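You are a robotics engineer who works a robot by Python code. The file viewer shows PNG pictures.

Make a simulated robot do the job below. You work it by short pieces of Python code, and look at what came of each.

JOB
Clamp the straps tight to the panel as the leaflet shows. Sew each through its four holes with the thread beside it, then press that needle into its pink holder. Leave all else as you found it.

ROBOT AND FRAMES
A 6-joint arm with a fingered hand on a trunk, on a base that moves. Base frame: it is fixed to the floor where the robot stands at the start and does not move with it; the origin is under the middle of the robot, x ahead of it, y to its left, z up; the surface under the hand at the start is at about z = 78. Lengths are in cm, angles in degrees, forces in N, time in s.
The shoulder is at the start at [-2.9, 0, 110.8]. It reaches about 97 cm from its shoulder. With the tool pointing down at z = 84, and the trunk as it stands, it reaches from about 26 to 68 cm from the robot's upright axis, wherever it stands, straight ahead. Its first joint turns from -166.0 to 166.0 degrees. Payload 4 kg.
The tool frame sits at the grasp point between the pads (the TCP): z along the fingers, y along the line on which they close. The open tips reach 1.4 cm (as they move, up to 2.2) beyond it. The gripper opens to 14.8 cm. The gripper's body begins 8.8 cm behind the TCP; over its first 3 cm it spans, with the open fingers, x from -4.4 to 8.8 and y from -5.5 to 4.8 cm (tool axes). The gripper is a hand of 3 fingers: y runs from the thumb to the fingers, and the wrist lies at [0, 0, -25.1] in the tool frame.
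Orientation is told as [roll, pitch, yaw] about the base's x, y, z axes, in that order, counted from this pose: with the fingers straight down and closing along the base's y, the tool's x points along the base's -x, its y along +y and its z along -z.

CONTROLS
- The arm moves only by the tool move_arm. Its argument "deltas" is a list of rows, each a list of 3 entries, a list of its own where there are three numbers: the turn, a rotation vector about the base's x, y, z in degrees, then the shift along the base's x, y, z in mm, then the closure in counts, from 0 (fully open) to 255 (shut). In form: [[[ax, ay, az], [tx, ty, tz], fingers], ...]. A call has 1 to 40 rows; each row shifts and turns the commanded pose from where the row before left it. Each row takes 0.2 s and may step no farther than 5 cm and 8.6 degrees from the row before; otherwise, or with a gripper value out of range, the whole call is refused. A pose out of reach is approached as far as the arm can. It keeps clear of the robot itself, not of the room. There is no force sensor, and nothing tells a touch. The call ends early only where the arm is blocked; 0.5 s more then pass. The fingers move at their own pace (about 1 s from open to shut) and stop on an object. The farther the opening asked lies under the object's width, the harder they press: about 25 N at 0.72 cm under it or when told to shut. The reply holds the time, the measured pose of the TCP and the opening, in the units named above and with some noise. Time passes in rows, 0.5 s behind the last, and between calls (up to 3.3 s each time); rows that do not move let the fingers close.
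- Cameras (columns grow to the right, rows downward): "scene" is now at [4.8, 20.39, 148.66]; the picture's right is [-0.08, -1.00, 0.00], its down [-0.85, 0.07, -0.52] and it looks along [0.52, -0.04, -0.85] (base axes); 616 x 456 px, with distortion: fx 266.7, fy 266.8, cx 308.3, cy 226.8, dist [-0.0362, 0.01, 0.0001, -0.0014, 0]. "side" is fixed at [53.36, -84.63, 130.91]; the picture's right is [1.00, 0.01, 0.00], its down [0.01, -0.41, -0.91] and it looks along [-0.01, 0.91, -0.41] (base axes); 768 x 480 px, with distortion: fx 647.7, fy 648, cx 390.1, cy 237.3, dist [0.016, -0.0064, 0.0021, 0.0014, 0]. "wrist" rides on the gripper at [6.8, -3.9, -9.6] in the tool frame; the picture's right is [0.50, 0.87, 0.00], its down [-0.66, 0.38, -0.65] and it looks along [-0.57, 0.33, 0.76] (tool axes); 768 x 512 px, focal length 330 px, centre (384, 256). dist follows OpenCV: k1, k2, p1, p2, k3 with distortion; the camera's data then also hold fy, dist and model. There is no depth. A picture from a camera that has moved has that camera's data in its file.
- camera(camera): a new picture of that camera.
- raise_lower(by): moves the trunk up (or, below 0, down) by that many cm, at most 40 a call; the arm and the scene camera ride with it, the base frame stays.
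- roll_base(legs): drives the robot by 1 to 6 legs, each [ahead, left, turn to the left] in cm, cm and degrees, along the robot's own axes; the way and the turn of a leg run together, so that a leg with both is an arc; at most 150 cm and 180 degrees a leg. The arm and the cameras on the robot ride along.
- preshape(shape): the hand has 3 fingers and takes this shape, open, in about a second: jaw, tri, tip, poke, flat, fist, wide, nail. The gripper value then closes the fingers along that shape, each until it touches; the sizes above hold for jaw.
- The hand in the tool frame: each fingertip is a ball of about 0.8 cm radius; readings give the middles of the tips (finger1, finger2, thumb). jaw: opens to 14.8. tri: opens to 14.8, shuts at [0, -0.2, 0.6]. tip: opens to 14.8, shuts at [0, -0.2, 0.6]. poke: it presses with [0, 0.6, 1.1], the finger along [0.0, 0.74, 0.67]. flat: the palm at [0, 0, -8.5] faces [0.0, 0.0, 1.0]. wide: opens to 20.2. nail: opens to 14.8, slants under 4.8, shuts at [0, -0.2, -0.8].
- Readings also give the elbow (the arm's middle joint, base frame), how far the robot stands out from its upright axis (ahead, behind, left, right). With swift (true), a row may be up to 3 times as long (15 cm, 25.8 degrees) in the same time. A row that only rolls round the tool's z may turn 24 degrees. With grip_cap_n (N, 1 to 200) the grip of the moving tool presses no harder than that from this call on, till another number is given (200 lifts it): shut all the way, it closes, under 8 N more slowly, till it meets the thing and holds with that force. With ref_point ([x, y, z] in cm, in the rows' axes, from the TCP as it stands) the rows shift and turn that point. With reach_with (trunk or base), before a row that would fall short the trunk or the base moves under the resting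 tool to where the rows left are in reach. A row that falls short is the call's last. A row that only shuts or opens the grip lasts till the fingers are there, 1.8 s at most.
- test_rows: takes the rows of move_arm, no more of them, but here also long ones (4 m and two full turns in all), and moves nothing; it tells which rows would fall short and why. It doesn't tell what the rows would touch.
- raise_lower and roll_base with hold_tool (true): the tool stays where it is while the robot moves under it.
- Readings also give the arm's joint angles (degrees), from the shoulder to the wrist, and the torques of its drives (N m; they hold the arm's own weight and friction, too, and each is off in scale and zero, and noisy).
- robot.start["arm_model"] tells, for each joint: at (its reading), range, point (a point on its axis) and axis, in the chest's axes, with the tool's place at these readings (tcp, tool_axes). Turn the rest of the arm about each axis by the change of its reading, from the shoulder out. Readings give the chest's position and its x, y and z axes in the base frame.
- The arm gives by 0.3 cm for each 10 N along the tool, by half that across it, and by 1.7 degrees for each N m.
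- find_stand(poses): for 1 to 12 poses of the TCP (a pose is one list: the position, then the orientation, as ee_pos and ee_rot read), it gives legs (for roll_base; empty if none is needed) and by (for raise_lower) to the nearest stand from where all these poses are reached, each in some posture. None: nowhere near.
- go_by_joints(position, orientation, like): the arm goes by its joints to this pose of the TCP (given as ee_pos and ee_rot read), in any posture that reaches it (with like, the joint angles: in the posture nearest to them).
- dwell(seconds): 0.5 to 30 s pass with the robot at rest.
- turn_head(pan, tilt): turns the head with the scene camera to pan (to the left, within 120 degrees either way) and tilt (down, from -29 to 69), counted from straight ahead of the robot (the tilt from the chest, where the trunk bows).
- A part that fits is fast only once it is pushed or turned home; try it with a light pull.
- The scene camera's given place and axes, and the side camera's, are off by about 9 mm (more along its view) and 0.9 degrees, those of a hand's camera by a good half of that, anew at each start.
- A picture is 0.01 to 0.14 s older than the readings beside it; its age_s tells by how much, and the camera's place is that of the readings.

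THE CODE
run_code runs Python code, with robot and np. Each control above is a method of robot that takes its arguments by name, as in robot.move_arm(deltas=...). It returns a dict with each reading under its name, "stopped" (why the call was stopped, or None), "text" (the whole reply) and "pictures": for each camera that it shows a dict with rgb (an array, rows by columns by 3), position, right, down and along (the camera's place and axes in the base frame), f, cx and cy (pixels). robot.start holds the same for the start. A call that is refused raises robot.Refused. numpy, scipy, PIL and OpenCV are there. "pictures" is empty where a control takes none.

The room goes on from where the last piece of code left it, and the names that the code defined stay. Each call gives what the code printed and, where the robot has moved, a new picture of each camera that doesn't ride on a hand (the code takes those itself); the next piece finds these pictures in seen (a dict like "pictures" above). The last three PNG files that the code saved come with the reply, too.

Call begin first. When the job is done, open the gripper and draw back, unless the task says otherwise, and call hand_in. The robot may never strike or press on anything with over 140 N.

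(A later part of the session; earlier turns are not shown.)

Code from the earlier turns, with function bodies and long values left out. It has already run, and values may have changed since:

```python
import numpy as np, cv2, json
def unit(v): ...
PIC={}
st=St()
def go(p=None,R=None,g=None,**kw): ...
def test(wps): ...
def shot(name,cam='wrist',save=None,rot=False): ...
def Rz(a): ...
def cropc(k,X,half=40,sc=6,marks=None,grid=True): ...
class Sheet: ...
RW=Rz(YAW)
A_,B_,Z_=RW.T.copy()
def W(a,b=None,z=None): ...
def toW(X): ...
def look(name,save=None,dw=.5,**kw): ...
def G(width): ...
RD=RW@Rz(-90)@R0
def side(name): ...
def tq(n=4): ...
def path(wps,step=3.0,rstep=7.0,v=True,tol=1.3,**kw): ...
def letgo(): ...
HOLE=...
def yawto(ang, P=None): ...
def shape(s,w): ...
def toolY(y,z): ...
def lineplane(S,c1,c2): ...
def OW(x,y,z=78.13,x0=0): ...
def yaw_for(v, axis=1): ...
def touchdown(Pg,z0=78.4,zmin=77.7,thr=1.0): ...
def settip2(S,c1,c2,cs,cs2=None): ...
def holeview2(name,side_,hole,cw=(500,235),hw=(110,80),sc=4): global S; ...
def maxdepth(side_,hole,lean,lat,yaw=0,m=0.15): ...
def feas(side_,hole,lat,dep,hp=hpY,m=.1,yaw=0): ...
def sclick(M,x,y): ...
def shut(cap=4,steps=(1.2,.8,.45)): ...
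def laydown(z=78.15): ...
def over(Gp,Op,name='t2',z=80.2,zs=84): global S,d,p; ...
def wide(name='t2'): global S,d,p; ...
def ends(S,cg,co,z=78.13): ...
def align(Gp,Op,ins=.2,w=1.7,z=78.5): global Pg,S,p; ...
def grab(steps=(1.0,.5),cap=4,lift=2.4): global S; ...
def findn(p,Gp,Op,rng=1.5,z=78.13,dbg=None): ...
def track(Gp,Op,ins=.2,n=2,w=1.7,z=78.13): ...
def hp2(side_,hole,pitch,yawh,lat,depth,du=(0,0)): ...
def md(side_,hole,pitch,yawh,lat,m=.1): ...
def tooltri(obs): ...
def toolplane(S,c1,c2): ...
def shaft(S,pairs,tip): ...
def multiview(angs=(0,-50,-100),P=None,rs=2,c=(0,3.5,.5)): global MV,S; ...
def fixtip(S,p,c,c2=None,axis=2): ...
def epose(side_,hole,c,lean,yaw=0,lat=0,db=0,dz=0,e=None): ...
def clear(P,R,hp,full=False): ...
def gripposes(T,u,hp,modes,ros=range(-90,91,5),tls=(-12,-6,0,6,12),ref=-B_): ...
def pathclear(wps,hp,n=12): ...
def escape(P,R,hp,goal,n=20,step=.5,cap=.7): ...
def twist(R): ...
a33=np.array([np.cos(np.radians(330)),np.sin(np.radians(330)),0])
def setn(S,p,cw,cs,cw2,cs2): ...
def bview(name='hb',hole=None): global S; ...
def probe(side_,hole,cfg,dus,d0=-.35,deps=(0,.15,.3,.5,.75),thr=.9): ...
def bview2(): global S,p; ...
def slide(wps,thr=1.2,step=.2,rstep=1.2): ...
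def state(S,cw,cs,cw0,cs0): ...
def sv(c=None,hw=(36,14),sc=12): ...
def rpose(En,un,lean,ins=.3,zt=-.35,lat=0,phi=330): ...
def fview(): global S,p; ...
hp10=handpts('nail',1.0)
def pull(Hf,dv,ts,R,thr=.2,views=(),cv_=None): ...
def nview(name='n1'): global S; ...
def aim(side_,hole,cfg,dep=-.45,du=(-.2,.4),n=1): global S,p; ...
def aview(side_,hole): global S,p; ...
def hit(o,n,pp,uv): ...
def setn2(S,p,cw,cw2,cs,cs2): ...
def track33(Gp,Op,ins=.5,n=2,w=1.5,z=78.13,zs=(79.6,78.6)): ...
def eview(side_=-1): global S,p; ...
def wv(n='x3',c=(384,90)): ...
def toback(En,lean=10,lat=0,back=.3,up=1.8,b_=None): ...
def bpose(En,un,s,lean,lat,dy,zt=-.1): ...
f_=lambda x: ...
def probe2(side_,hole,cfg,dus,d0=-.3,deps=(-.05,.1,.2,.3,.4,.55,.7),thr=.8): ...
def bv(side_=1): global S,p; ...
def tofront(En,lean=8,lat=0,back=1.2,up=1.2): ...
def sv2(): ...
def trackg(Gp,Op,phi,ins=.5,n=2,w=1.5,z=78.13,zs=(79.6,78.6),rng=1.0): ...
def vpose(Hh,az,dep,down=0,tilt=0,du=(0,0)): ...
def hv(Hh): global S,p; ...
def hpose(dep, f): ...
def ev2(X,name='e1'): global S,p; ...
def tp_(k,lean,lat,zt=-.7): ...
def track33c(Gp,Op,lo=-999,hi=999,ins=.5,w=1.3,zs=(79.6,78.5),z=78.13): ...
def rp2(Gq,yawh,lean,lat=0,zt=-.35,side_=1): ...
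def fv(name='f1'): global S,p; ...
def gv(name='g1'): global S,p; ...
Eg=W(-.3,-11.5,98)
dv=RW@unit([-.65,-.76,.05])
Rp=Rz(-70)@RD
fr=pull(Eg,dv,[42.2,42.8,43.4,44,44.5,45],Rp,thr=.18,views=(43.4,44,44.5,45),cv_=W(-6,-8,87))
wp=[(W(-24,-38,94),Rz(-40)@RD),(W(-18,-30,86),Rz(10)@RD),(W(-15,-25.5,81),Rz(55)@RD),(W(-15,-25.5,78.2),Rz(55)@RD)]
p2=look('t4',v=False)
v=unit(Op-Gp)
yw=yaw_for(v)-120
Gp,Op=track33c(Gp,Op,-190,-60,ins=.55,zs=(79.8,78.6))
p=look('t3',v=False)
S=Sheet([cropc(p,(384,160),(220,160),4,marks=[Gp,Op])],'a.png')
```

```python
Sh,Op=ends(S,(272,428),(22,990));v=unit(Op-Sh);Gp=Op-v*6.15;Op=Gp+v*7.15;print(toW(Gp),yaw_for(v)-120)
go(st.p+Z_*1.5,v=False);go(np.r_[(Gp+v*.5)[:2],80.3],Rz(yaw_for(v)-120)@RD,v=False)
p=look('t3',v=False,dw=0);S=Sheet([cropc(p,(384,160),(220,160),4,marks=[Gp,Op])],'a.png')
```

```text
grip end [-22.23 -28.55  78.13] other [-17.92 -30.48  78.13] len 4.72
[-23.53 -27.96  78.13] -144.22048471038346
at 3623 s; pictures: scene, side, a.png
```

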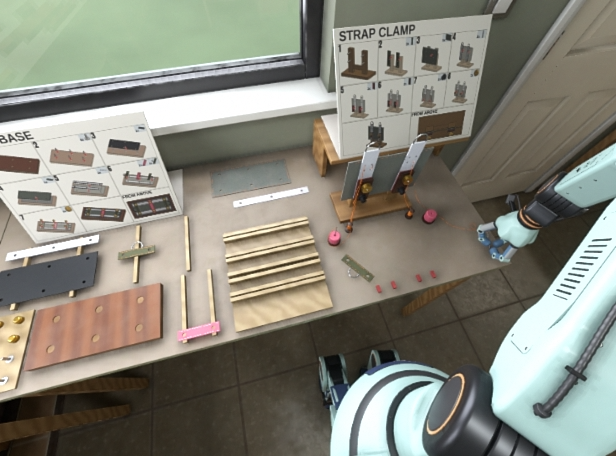

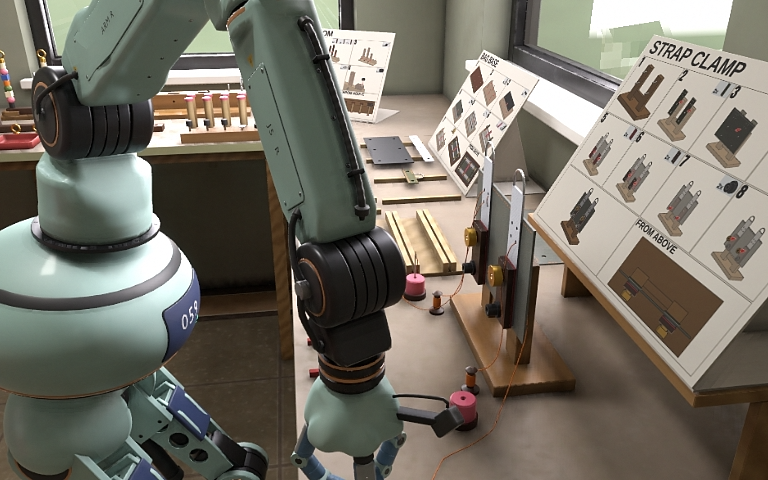

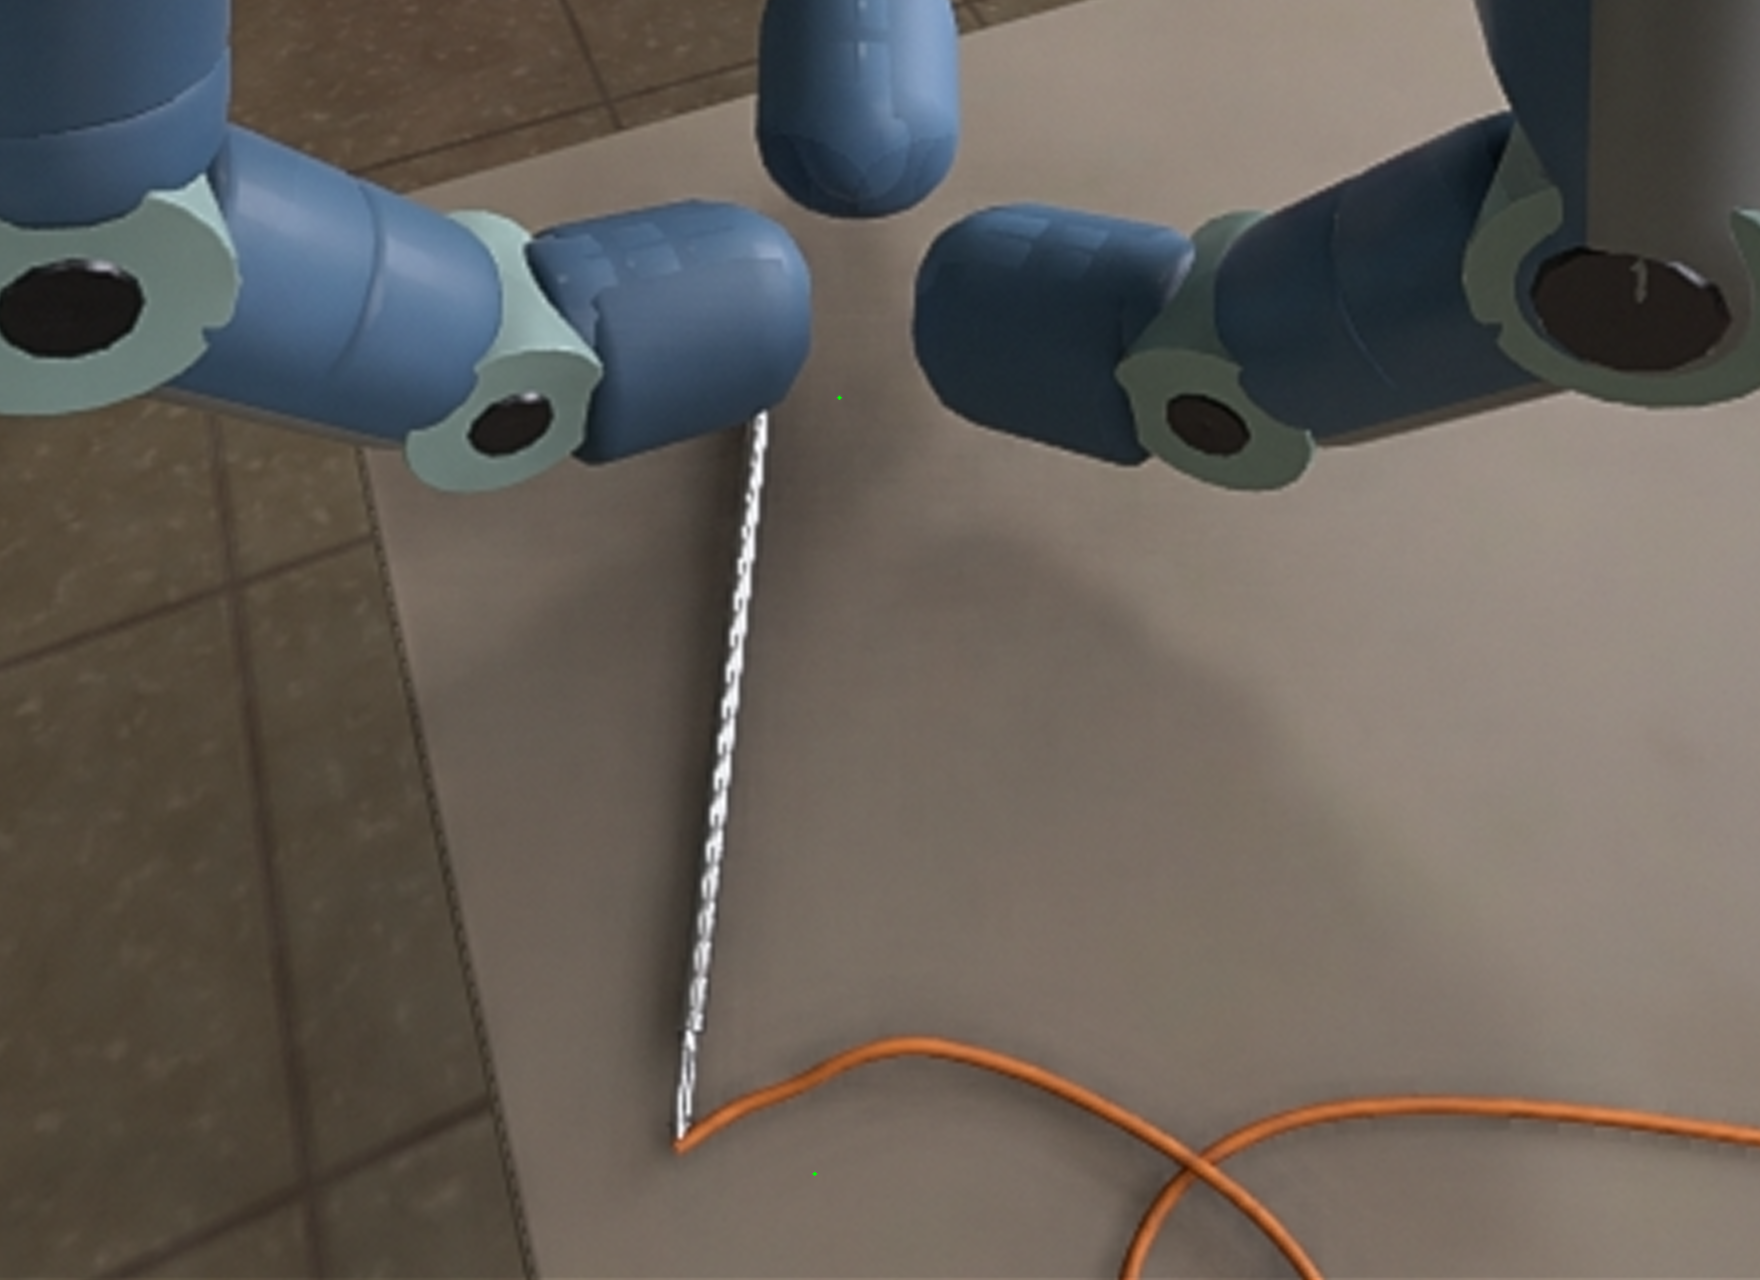

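```python
Op,Sh=ends(S,(680,1143),(762,415));v=unit(Op-Sh);Gp=Op-v*7.15;nn=np.cross(Z_,v);Gp=Gp-nn*.3;Op=Op-nn*.3
def quickpick(Gp,Op,ins=.55,zs=(78.9,78.3),zf=77.6,w=1.3,rng=1.1,lead=0):
    global S
    ims=[]
    for i,z_ in enumerate(list(zs)+[zf]):
        p=look('t3',v=False,dw=0);G0=Gp;Gp,Op=findn(p,Gp,Op,rng=rng);v=unit(Op-Gp);Pg=Gp+v*ins-(p['TP']-p['cp'])
        if i==len(zs): Pg=Pg+(Gp-G0)*lead
        go(np.r_[Pg[:2],z_],Rz(yaw_for(v)-120)@RD,G(w),v=False)
    p1=look('t3',v=False,dw=0);shut(5,());p2=look('t4',v=False,dw=0)
    go(st.p+Z_*3,step=.6,v=False);p3=look('t5',v=False);ps=shot('sc','scene');print(st.last['fingertips'],toW(Gp),toW(Op))
    S=Sheet([cropc(p1,(384,200),(146.67,106.67),3),cropc(p2,(384,200),(293.34,213.34),1.5),cropc(p3,(384,200),(293.34,213.34),1.5),cropc(ps,st.p,(55,40),8)],'a.png',2)
    return Gp,Op
Gp,Op=quickpick(Gp,Op,zs=(78.7,),lead=.5)
```

```text
grip end [-17.61 -31.77  78.13] other [-23.66 -28.83  78.13] len 6.72
findn score 32 dt -0.07 -0.17
findn score 29 dt -0.10 -0.10
0.0 [[0.73, 0.41, -0.77], [-0.7, 0.43, -0.69], [0.07, -0.75, -0.63]]
[[0.73, 0.41, -0.77], [-0.7, 0.43, -0.69], [0.07, -0.75, -0.63]] [-24.25 -29.06  78.13] [-17.86 -32.28  78.13]
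at 3631 s; pictures: scene, side, a.png
```

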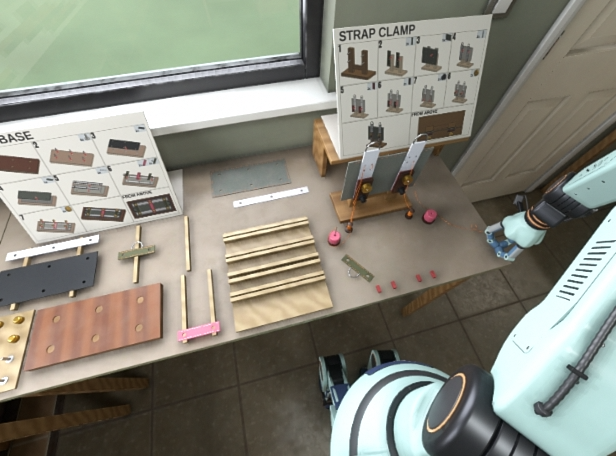

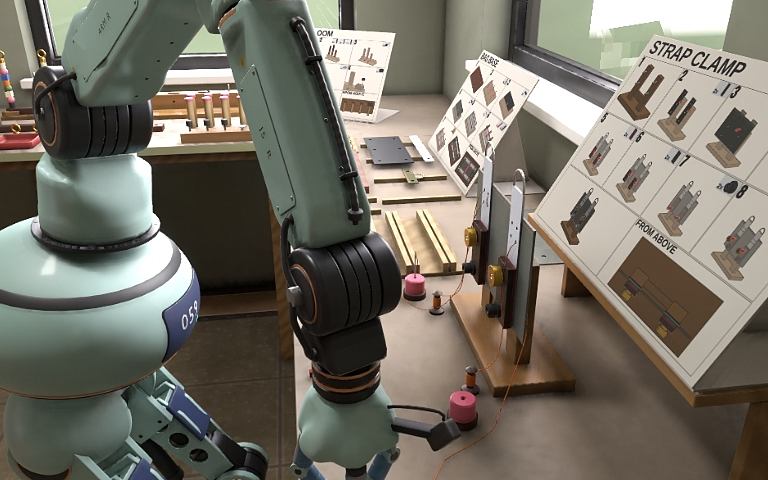

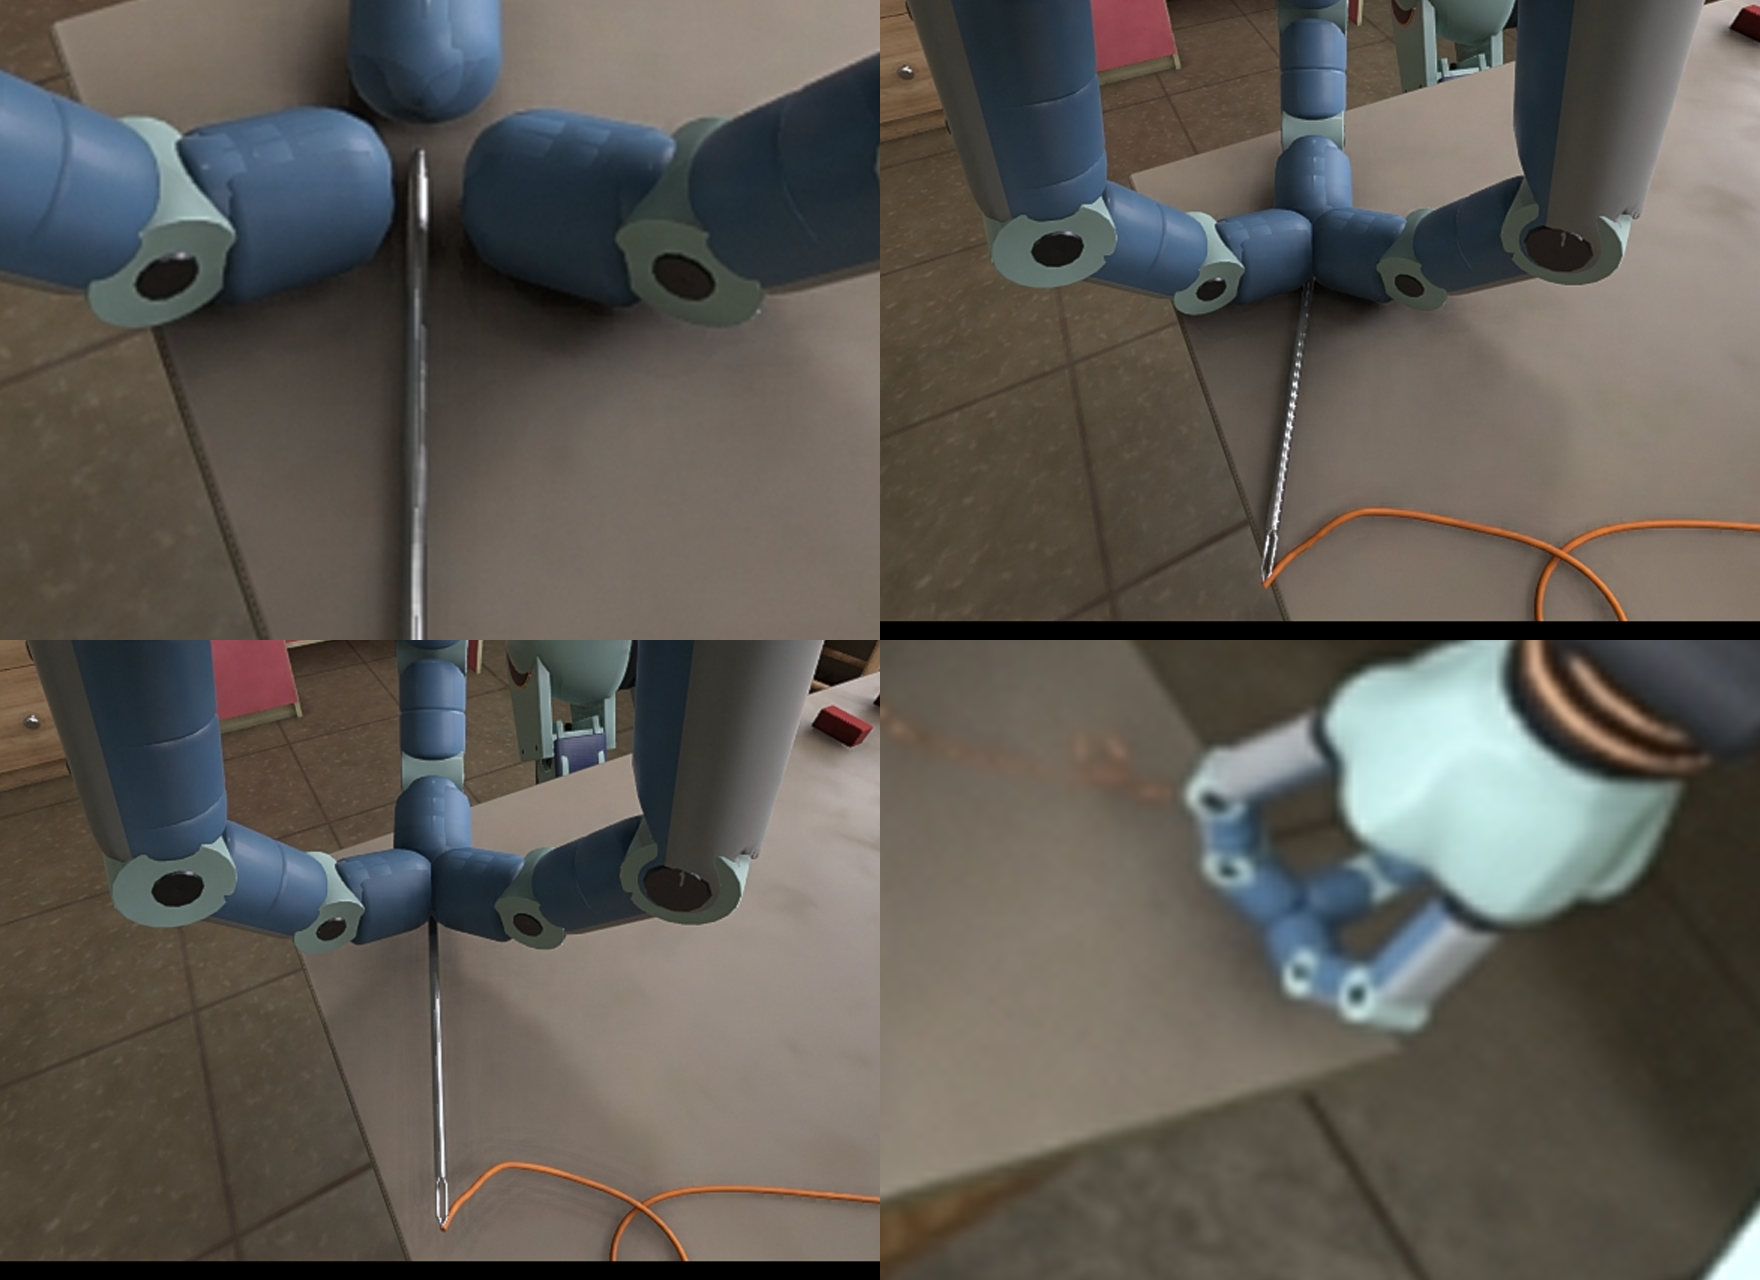

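```python
go(st.p+B_*8+A_*1.0-Z_*1.0,step=.8,v=False);go(np.r_[st.p[:2],77.8],step=.5,v=False);p0_=look('t2',v=False,dw=0)
tipg=p0_['TP']+p0_['TR']@np.array([-.0,0,-.27]);ve=unit(st.R@a33)
go(g=G(.5),v=False);go(st.p+Z_*.5,g=G(1.3),v=False)
p=look('t3',v=False,dw=0);S=Sheet([cropc(p0_,(384,160),(220,160),2),cropc(p,(384,160),(220,160),2)],'a.png')
```

```text
at 3638 s; pictures: scene, side, a.png
```

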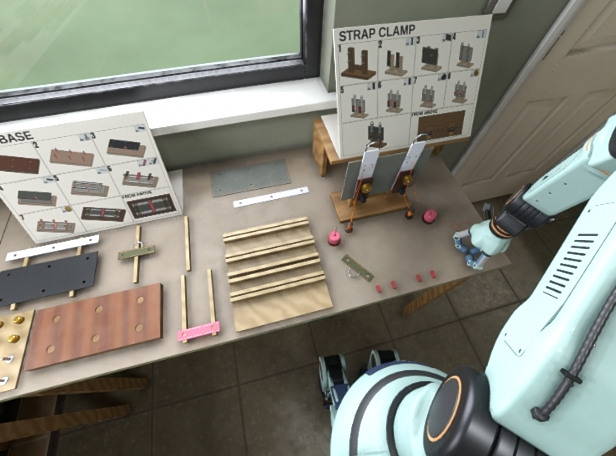

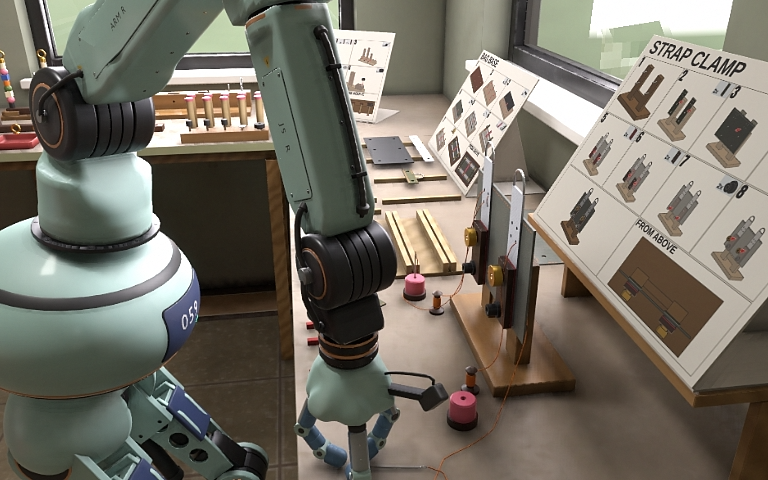

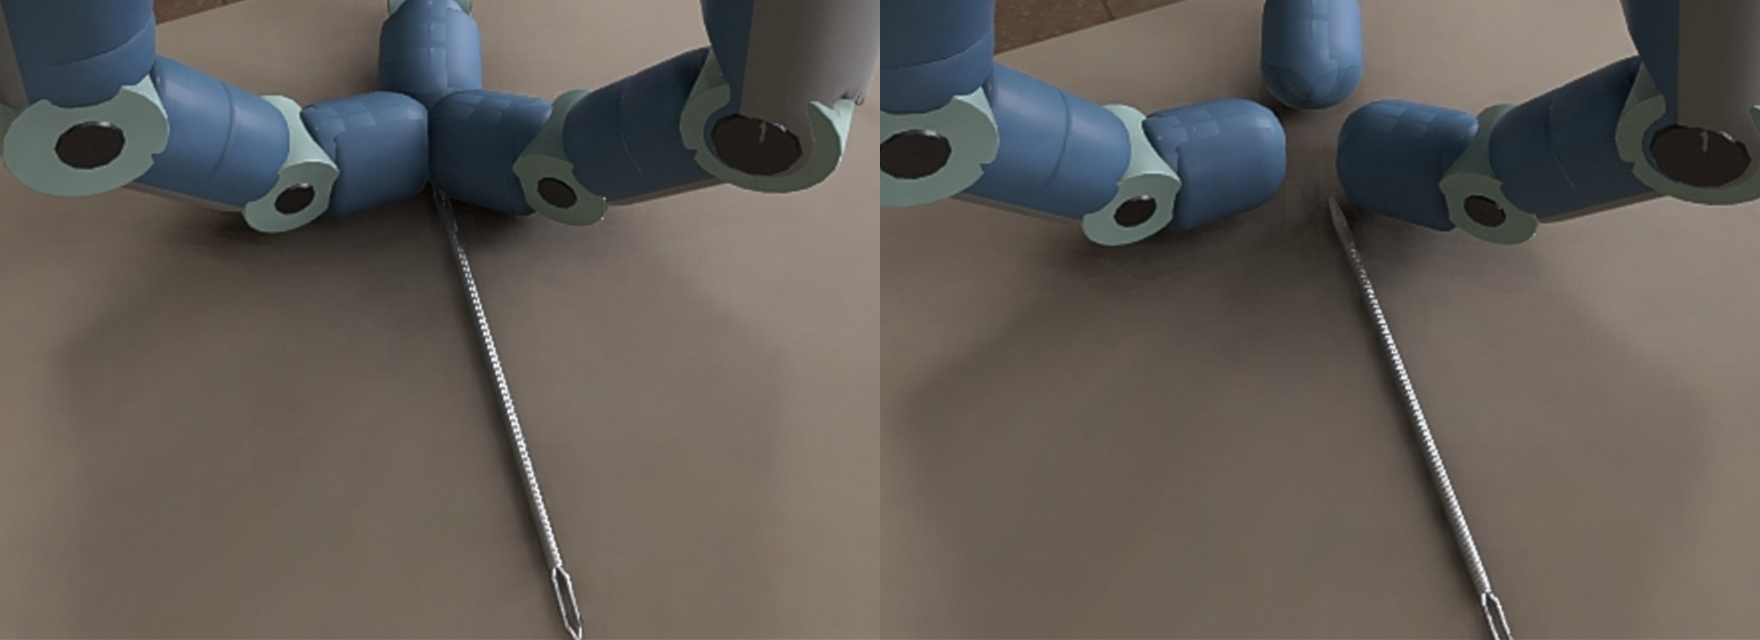

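```python
Gp,Sh=ends(S,(1331,198),(1488,592));v=unit(Sh-Gp);Op=Gp+v*7.15
Gp,Op=quickpick(Gp,Op,ins=.72,zs=(78.6,78.3),zf=77.55,lead=.3)
```

```text
grip end [-21.76 -21.56  78.13] other [-15.5  -22.52  78.13] len 6.33
findn score 30 dt 0.37 0.10
findn score 26 dt 0.03 0.30
findn score 24 dt -0.03 -0.10
0.0 [[0.72, 0.42, -0.86], [-0.72, 0.46, -0.82], [0.01, -0.67, -0.8]]
[[0.72, 0.42, -0.86], [-0.72, 0.46, -0.82], [0.01, -0.67, -0.8]] [-21.7  -21.19  78.13] [-14.65 -22.35  78.13]
at 3648 s; pictures: scene, side, a.png
```

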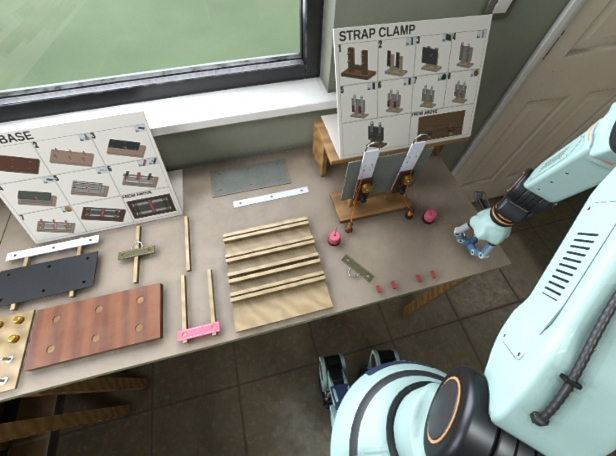

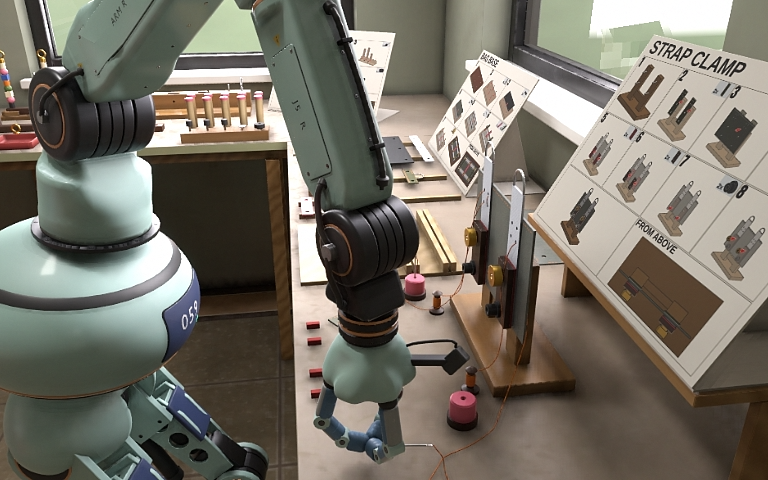

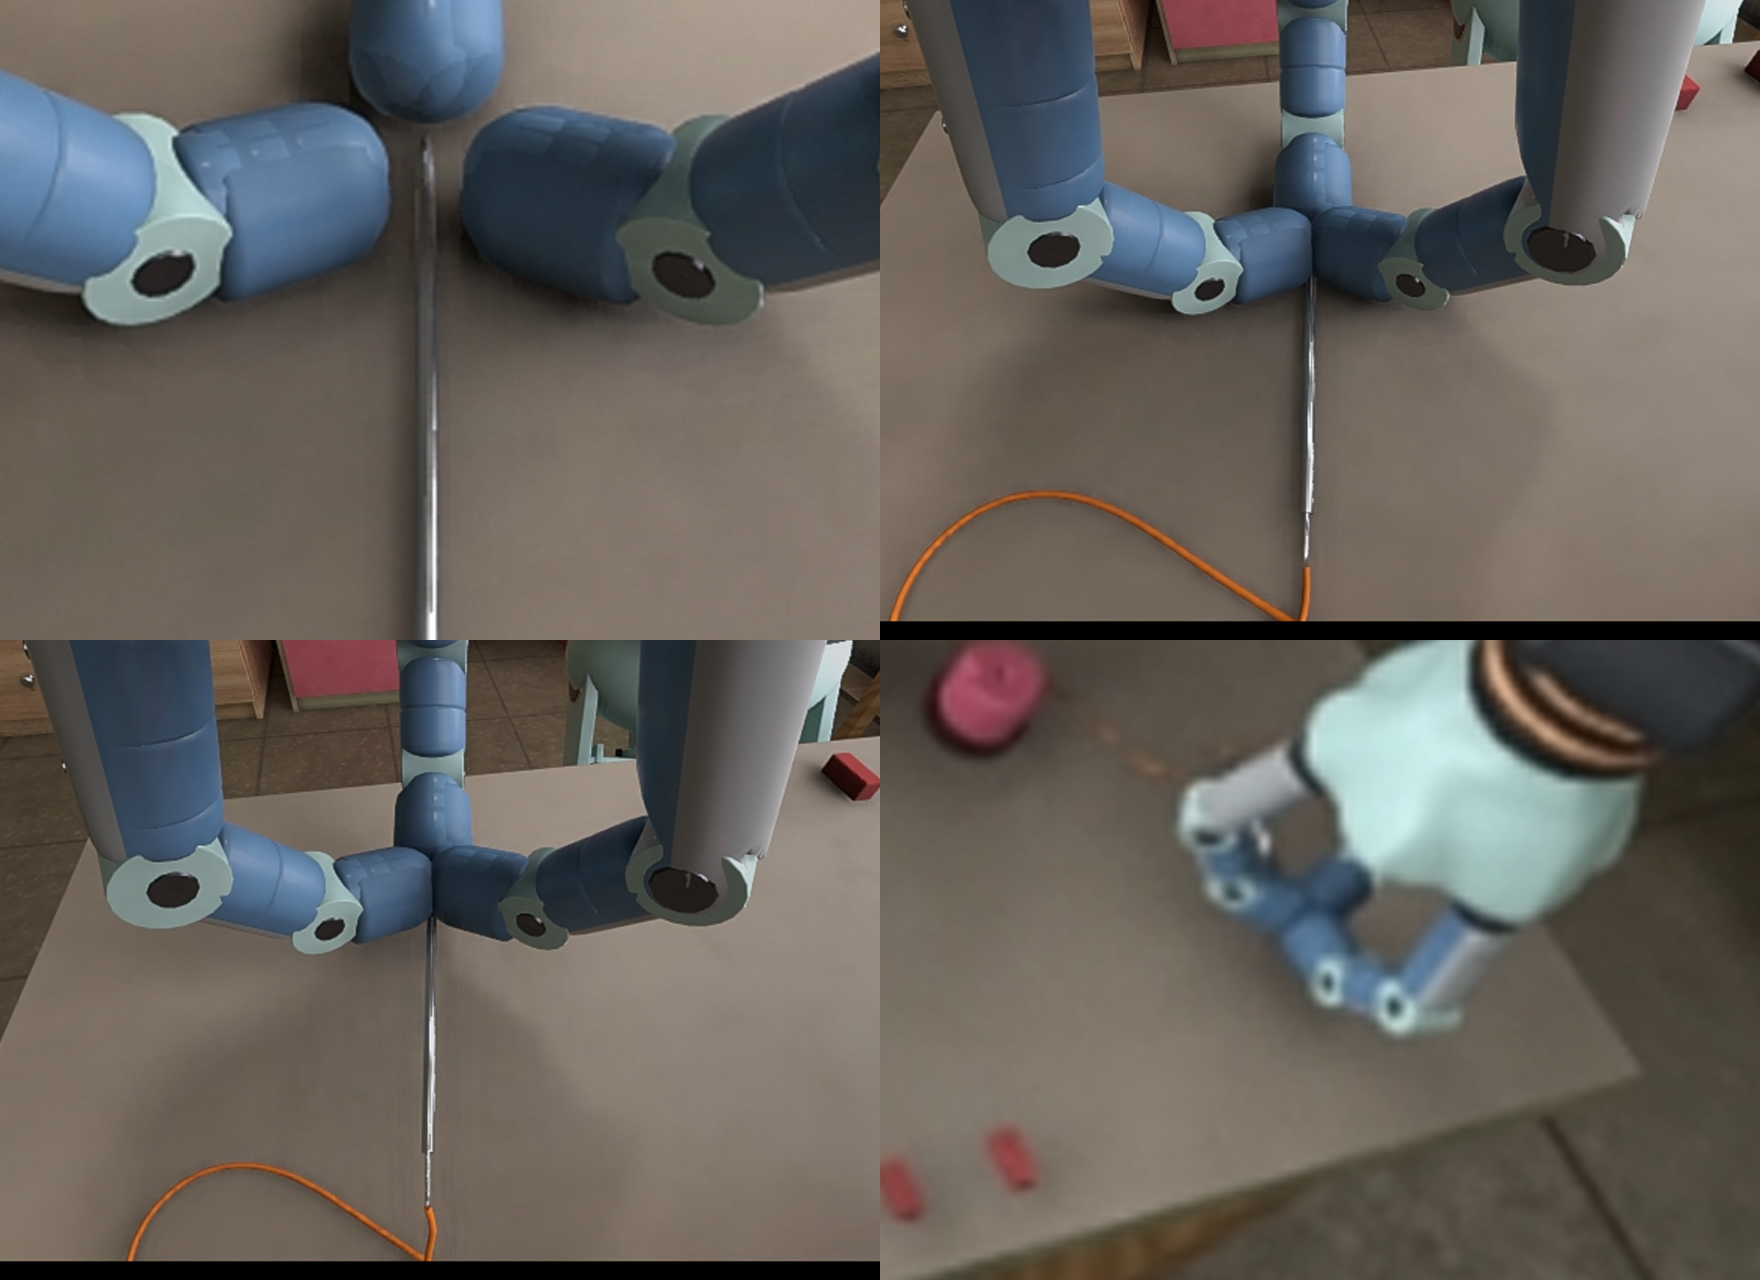

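```python
st.nt=np.array([6.1,-3.5,-.25]);st.ng=np.array([-.1,.06,-.25])
wp=[(W(-17,-23,92),Rz(-120)@RD),(W(-8,-25,102),Rz(-70)@RD),(W(0,-24,105),Rz(-20)@RD),(W(6,-20,105),Rz(40)@RD),(W(8.3,-14,104),Rz(60)@RD),(W(8.3,-6,103),Rz(60)@RD)]
print(pathclear(wp,hp10),test(wp))
```

```text
[np.float64(2.61), np.float64(9.99), np.float64(9.7), np.float64(3.63), np.float64(0.85), np.float64(0.36)] every row is in reach
fingertips at the last pose, as now bent (base frame): [[75.9, -8.0, 103.9], [77.3, -8.5, 103.9], [76.2, -9.3, 103.9]]
at 3648 s; pictures: scene, side
```

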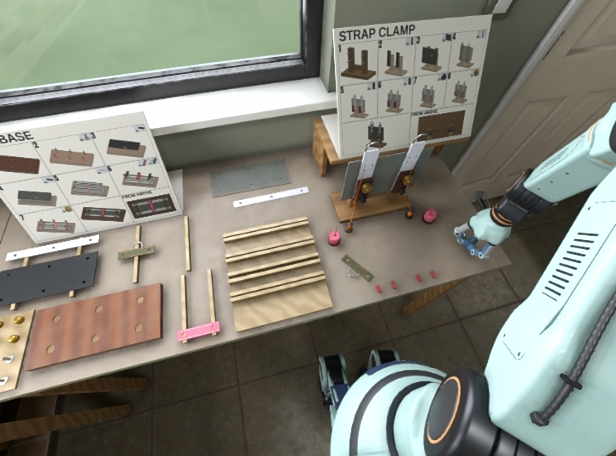

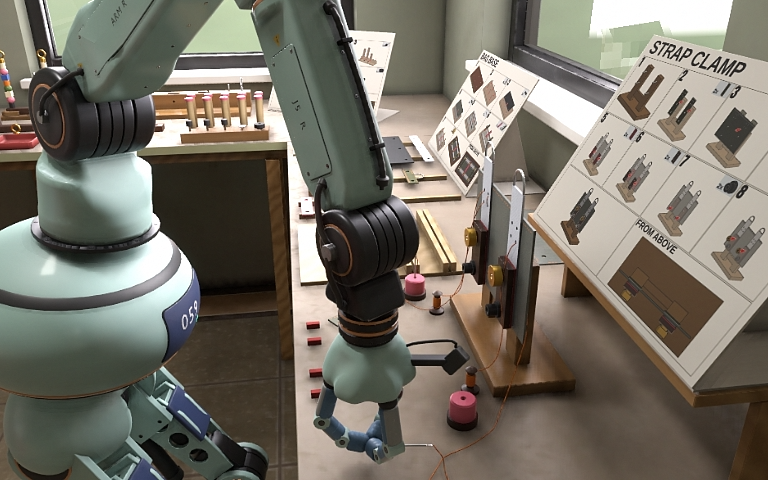

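```python
wp[-2]=(W(8.3,-14,105),Rz(60)@RD);wp[-1]=(W(8.3,-6,104.3),Rz(60)@RD);print(pathclear(wp,hp10))
path(wp,step=1.2,rstep=5,v=False);p=nview();Sheet([cropc(PIC['n1s'],W(2,-8,89),(110,120),4)],'b.png')
```

```text
[np.float64(2.61), np.float64(9.99), np.float64(9.7), np.float64(3.63), np.float64(1.33), np.float64(0.99)]
loc n 4 corr [-0.08  0.1  -0.04  0.03  0.03  0.04] tool W [  7.93  -5.51 104.31] vs cmd [-0.37  0.49  0.01] [-0.06  0.01  0.42]
at 3661 s; pictures: scene, side, a.png, b.png
```

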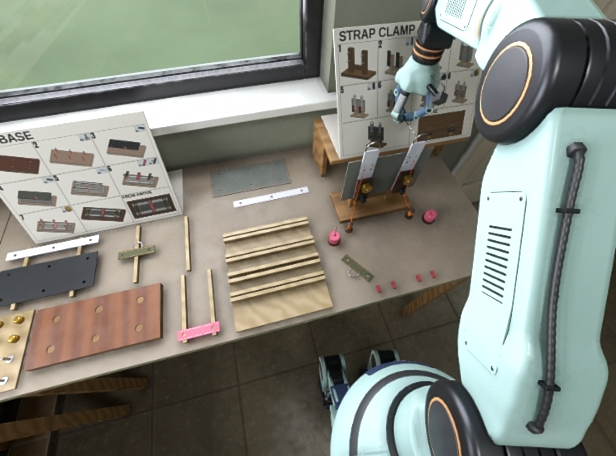

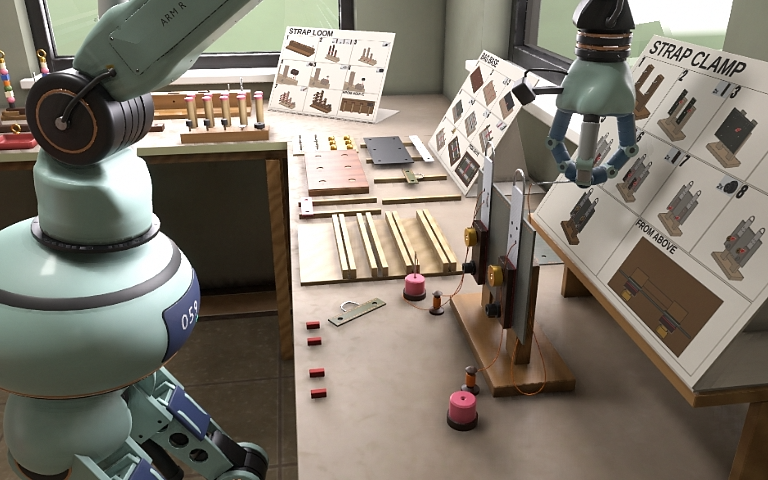

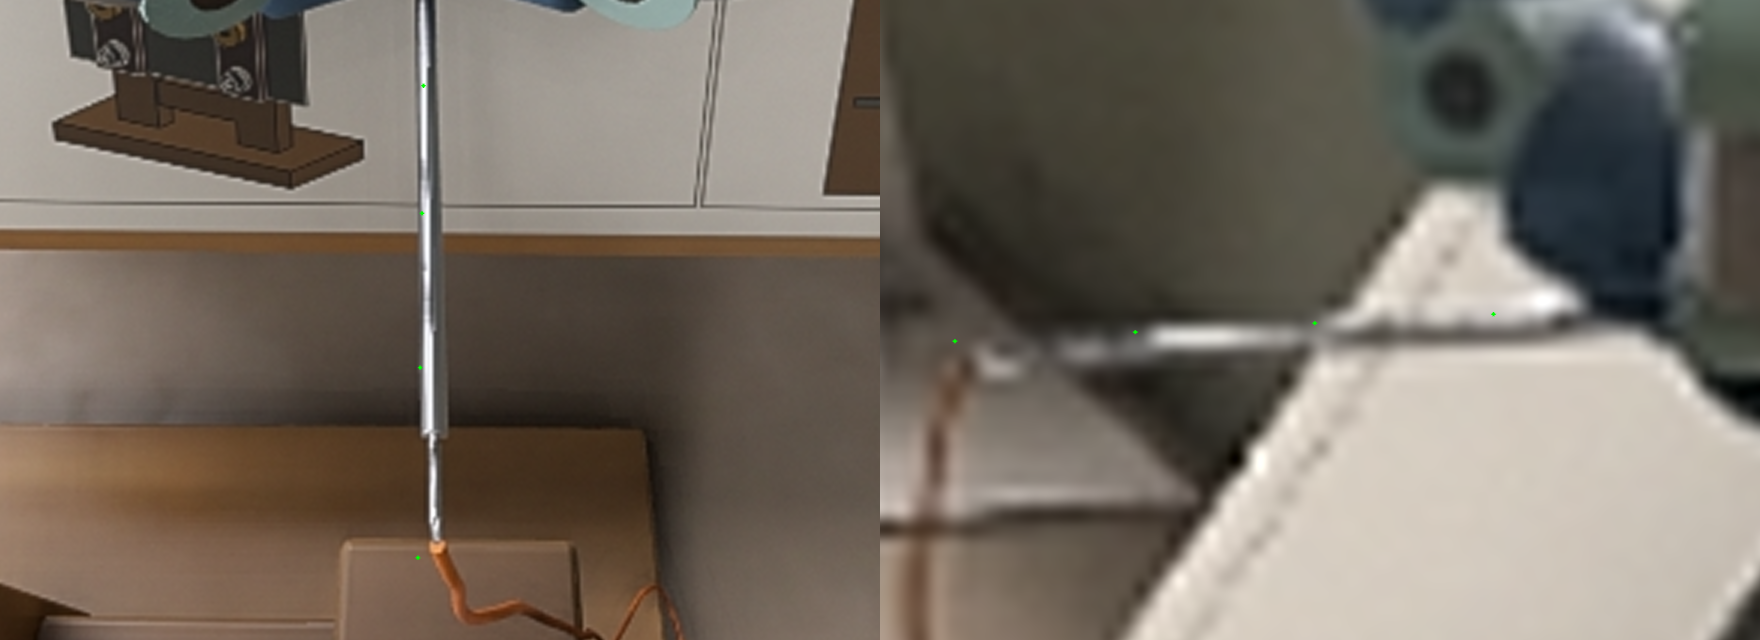

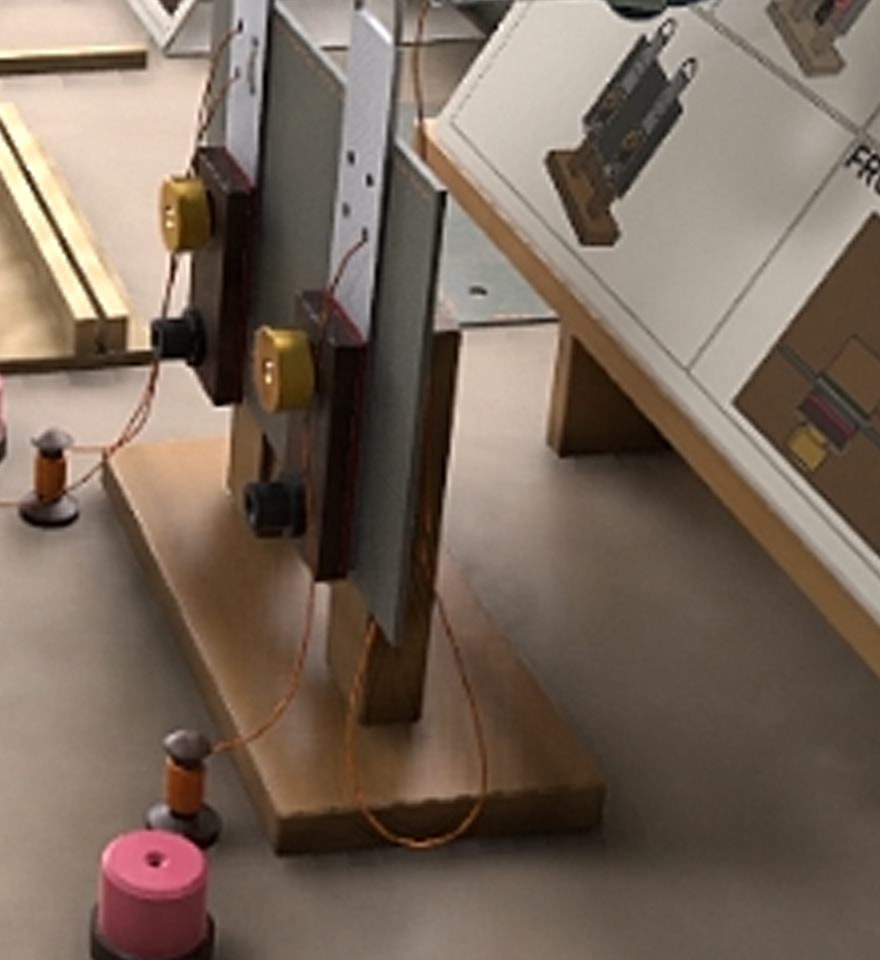

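```python
setn2(S,p,(436,543),(425,20),(985,357),(1540,322))
h=HOLE['R']['ui']
for cfg in [(4,0,0),(8,0,0),(11,0,0),(8,0,15),(8,0,25),(4,0,20),(8,0,-10),(8,0,-35)]:
    print(cfg,[round(float(clear(*hp2(1,h,*cfg,dep),hp10)),2) for dep in (-1,-.45,0,.5,1,1.7)])
pin=st.ng+unit(st.nt-st.ng)*.6;print(pin)
for lat in (-10,0,10):
    print(lat,[round(float(clear(*epose(1,h,c,ln,-120,lat,0,0,pin),hp10)),2) for c,ln in((4.85,0),(4.3,4),(3.5,10),(3,13),(2.5,16),(2.3,18))])
```

```text
lead [ 5.93 -3.58 -0.16] [  1.01  -5.69 104.47] held [-0.17  0.15 -0.18] pitch up -0.2 dir -31.4
(4, 0, 0) [-0.62, -0.16, 0.22, 0.64, 1.06, 1.49]
(8, 0, 0) [0.16, 0.6, 0.96, 1.35, 1.64, 1.25]
(11, 0, 0) [0.73, 1.15, 1.5, 1.75, 1.46, 1.16]
(8, 0, 15) [0.11, 0.54, 0.9, 1.3, 1.7, 1.39]
(8, 0, 25) [-0.01, 0.42, 0.78, 1.18, 1.58, 1.23]
(4, 0, 20) [-0.71, -0.25, 0.13, 0.55, 0.96, 1.55]
(8, 0, -10) [0.1, 0.54, 0.9, 1.3, 1.51, 1.11]
(8, 0, -35) [-0.32, 0.12, 0.48, 0.88, 1.28, 1.48]
[ 0.34 -0.16 -0.18]
-10 [1.0, 1.06, 1.16, 1.14, 0.74, 0.59]
0 [1.03, 1.09, 1.18, 1.18, 0.77, 0.63]
10 [1.0, 1.06, 1.16, 1.3, 0.93, 0.81]
at 3661 s; pictures: none, as the robot has not moved
```

```python
cfg=(10,0,0);off=p['TP']-p['cp'];ow=off@RW
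def hq(cfg,dep,du=(0,0),sd=1):
    P_,R_=hp2(sd,h,*cfg,dep,du);return P_-off,R_
wp=[(hq(cfg,-1.1)[0]+Z_*1.5,hq(cfg,-1.1)[1]),hq(cfg,-.9)];print(pathclear([(a_+off,b_) for a_,b_ in wp],hp10))
path(wp,step=.8,rstep=3,v=False)
for i in range(2):
    p=look('ha',v=False);T=p['TP']+p['TR']@st.nt;T0=st.p+st.R@st.nt;off=T-T0;print(p['nloc'],off@RW,toW(T))
    go(*hq(cfg,-.6),step=.3,v=False)
bv(1)
```

```text
[np.float64(0.99), np.float64(0.64)]
4 [-0.15  0.32  0.01] [ 1.2  -5.25 99.45]
5 [-0.19  0.27  0.04] [ 0.64 -5.13 99.44]
lead [ 0.65 -5.02 99.45] 3 [[0.72, 0.42, -0.86], [-0.72, 0.46, -0.82], [0.01, -0.67, -0.8]]
at 3665 s; pictures: scene, side, a.png
```

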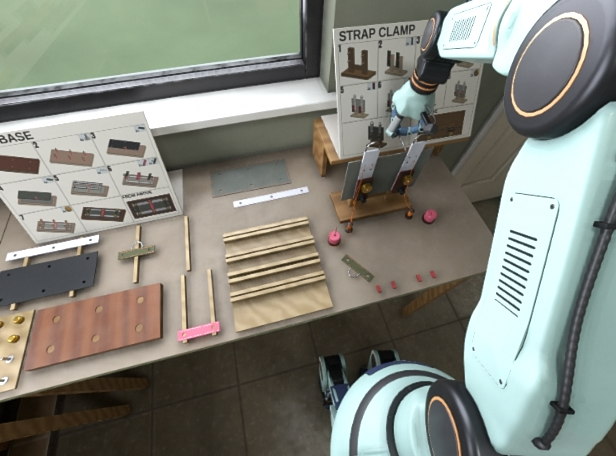

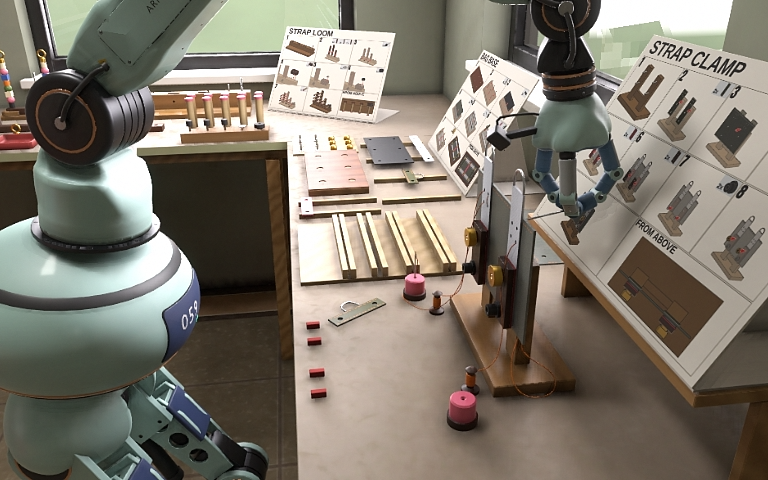

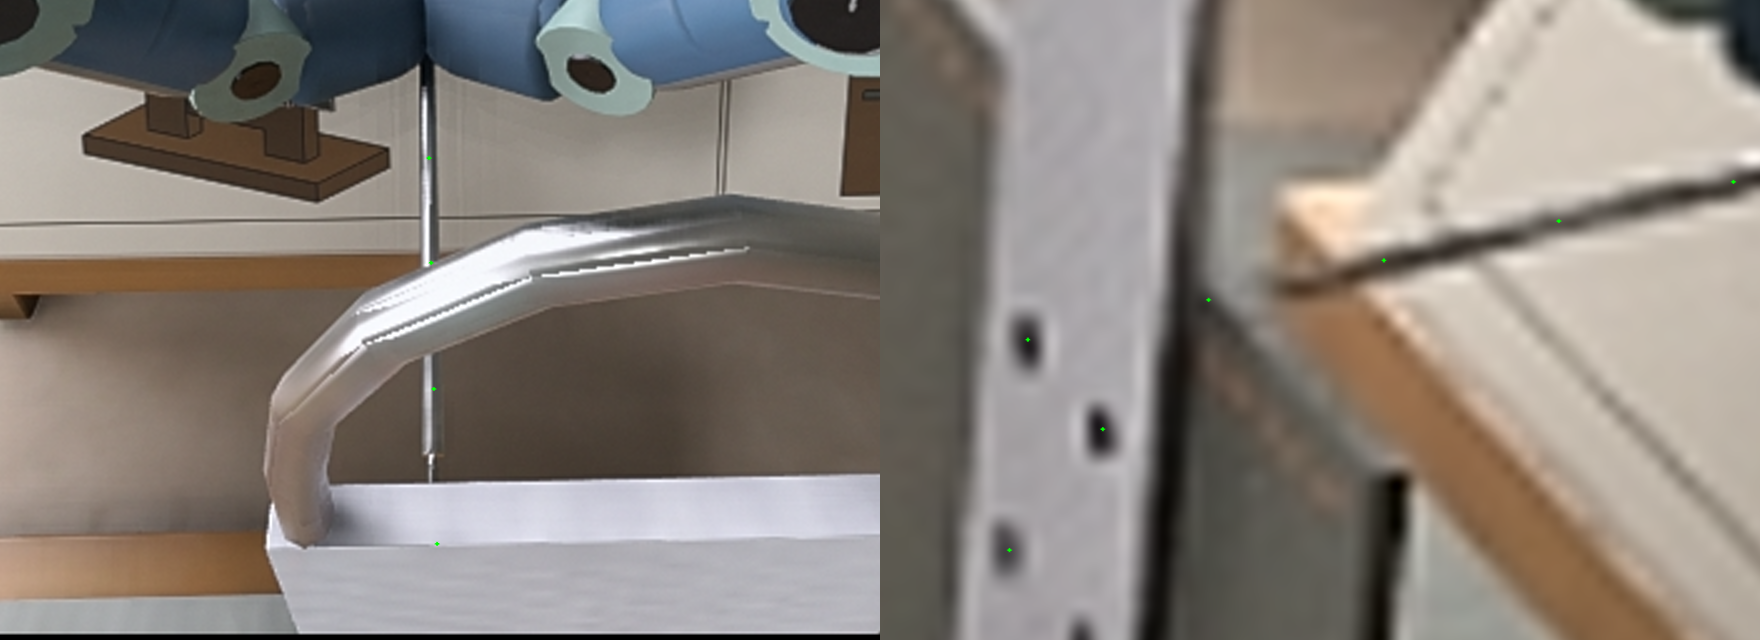

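```python
ow=off@RW;b0=np.array((-ow[1]-.1,-ow[2]-.04));da=-ow[0]
def prb(cfg,ds,d0=-.3,deps=(-.05,.1,.2,.3,.45),thr=.9,sd=1):
    for x in ds:
        go(*hq(cfg,d0,x,sd),step=.25,v=False);t0=tq(2);ok=True;fs=[]
        for dep in deps:
            go(*hq(cfg,dep,x,sd),step=.15,v=False);t=np.array(st.last['joint torques'])-t0
            f=np.hypot(t[5],t[4]*.5)/.25;fs.append(round(float(f),1))
            if f>thr: ok=False;break
        print('du',np.round(x,2),'depth',dep,'F',fs,np.round(t,2))
        if ok: return x
        go(*hq(cfg,d0,x,sd),step=.25,v=False)
    return None
r_=prb(cfg,[(-.1,-.04),(-.1,-.17),(.03,-.08),(-.22,-.08),(-.1,.08)]);bv(1)
```

```text
du [-0.1  -0.04] depth 0.45 F [0.3, 0.2, 0.1, 0.3, 0.2] [ 0.08  0.13 -0.16  0.25  0.05 -0.04 -0.01]
lead [-0.3  -5.07 99.22] 4 [[0.61, 0.42, -0.78], [-0.7, 0.42, -0.94], [-0.01, -0.73, -0.83]]
at 3670 s; pictures: scene, side, a.png
```

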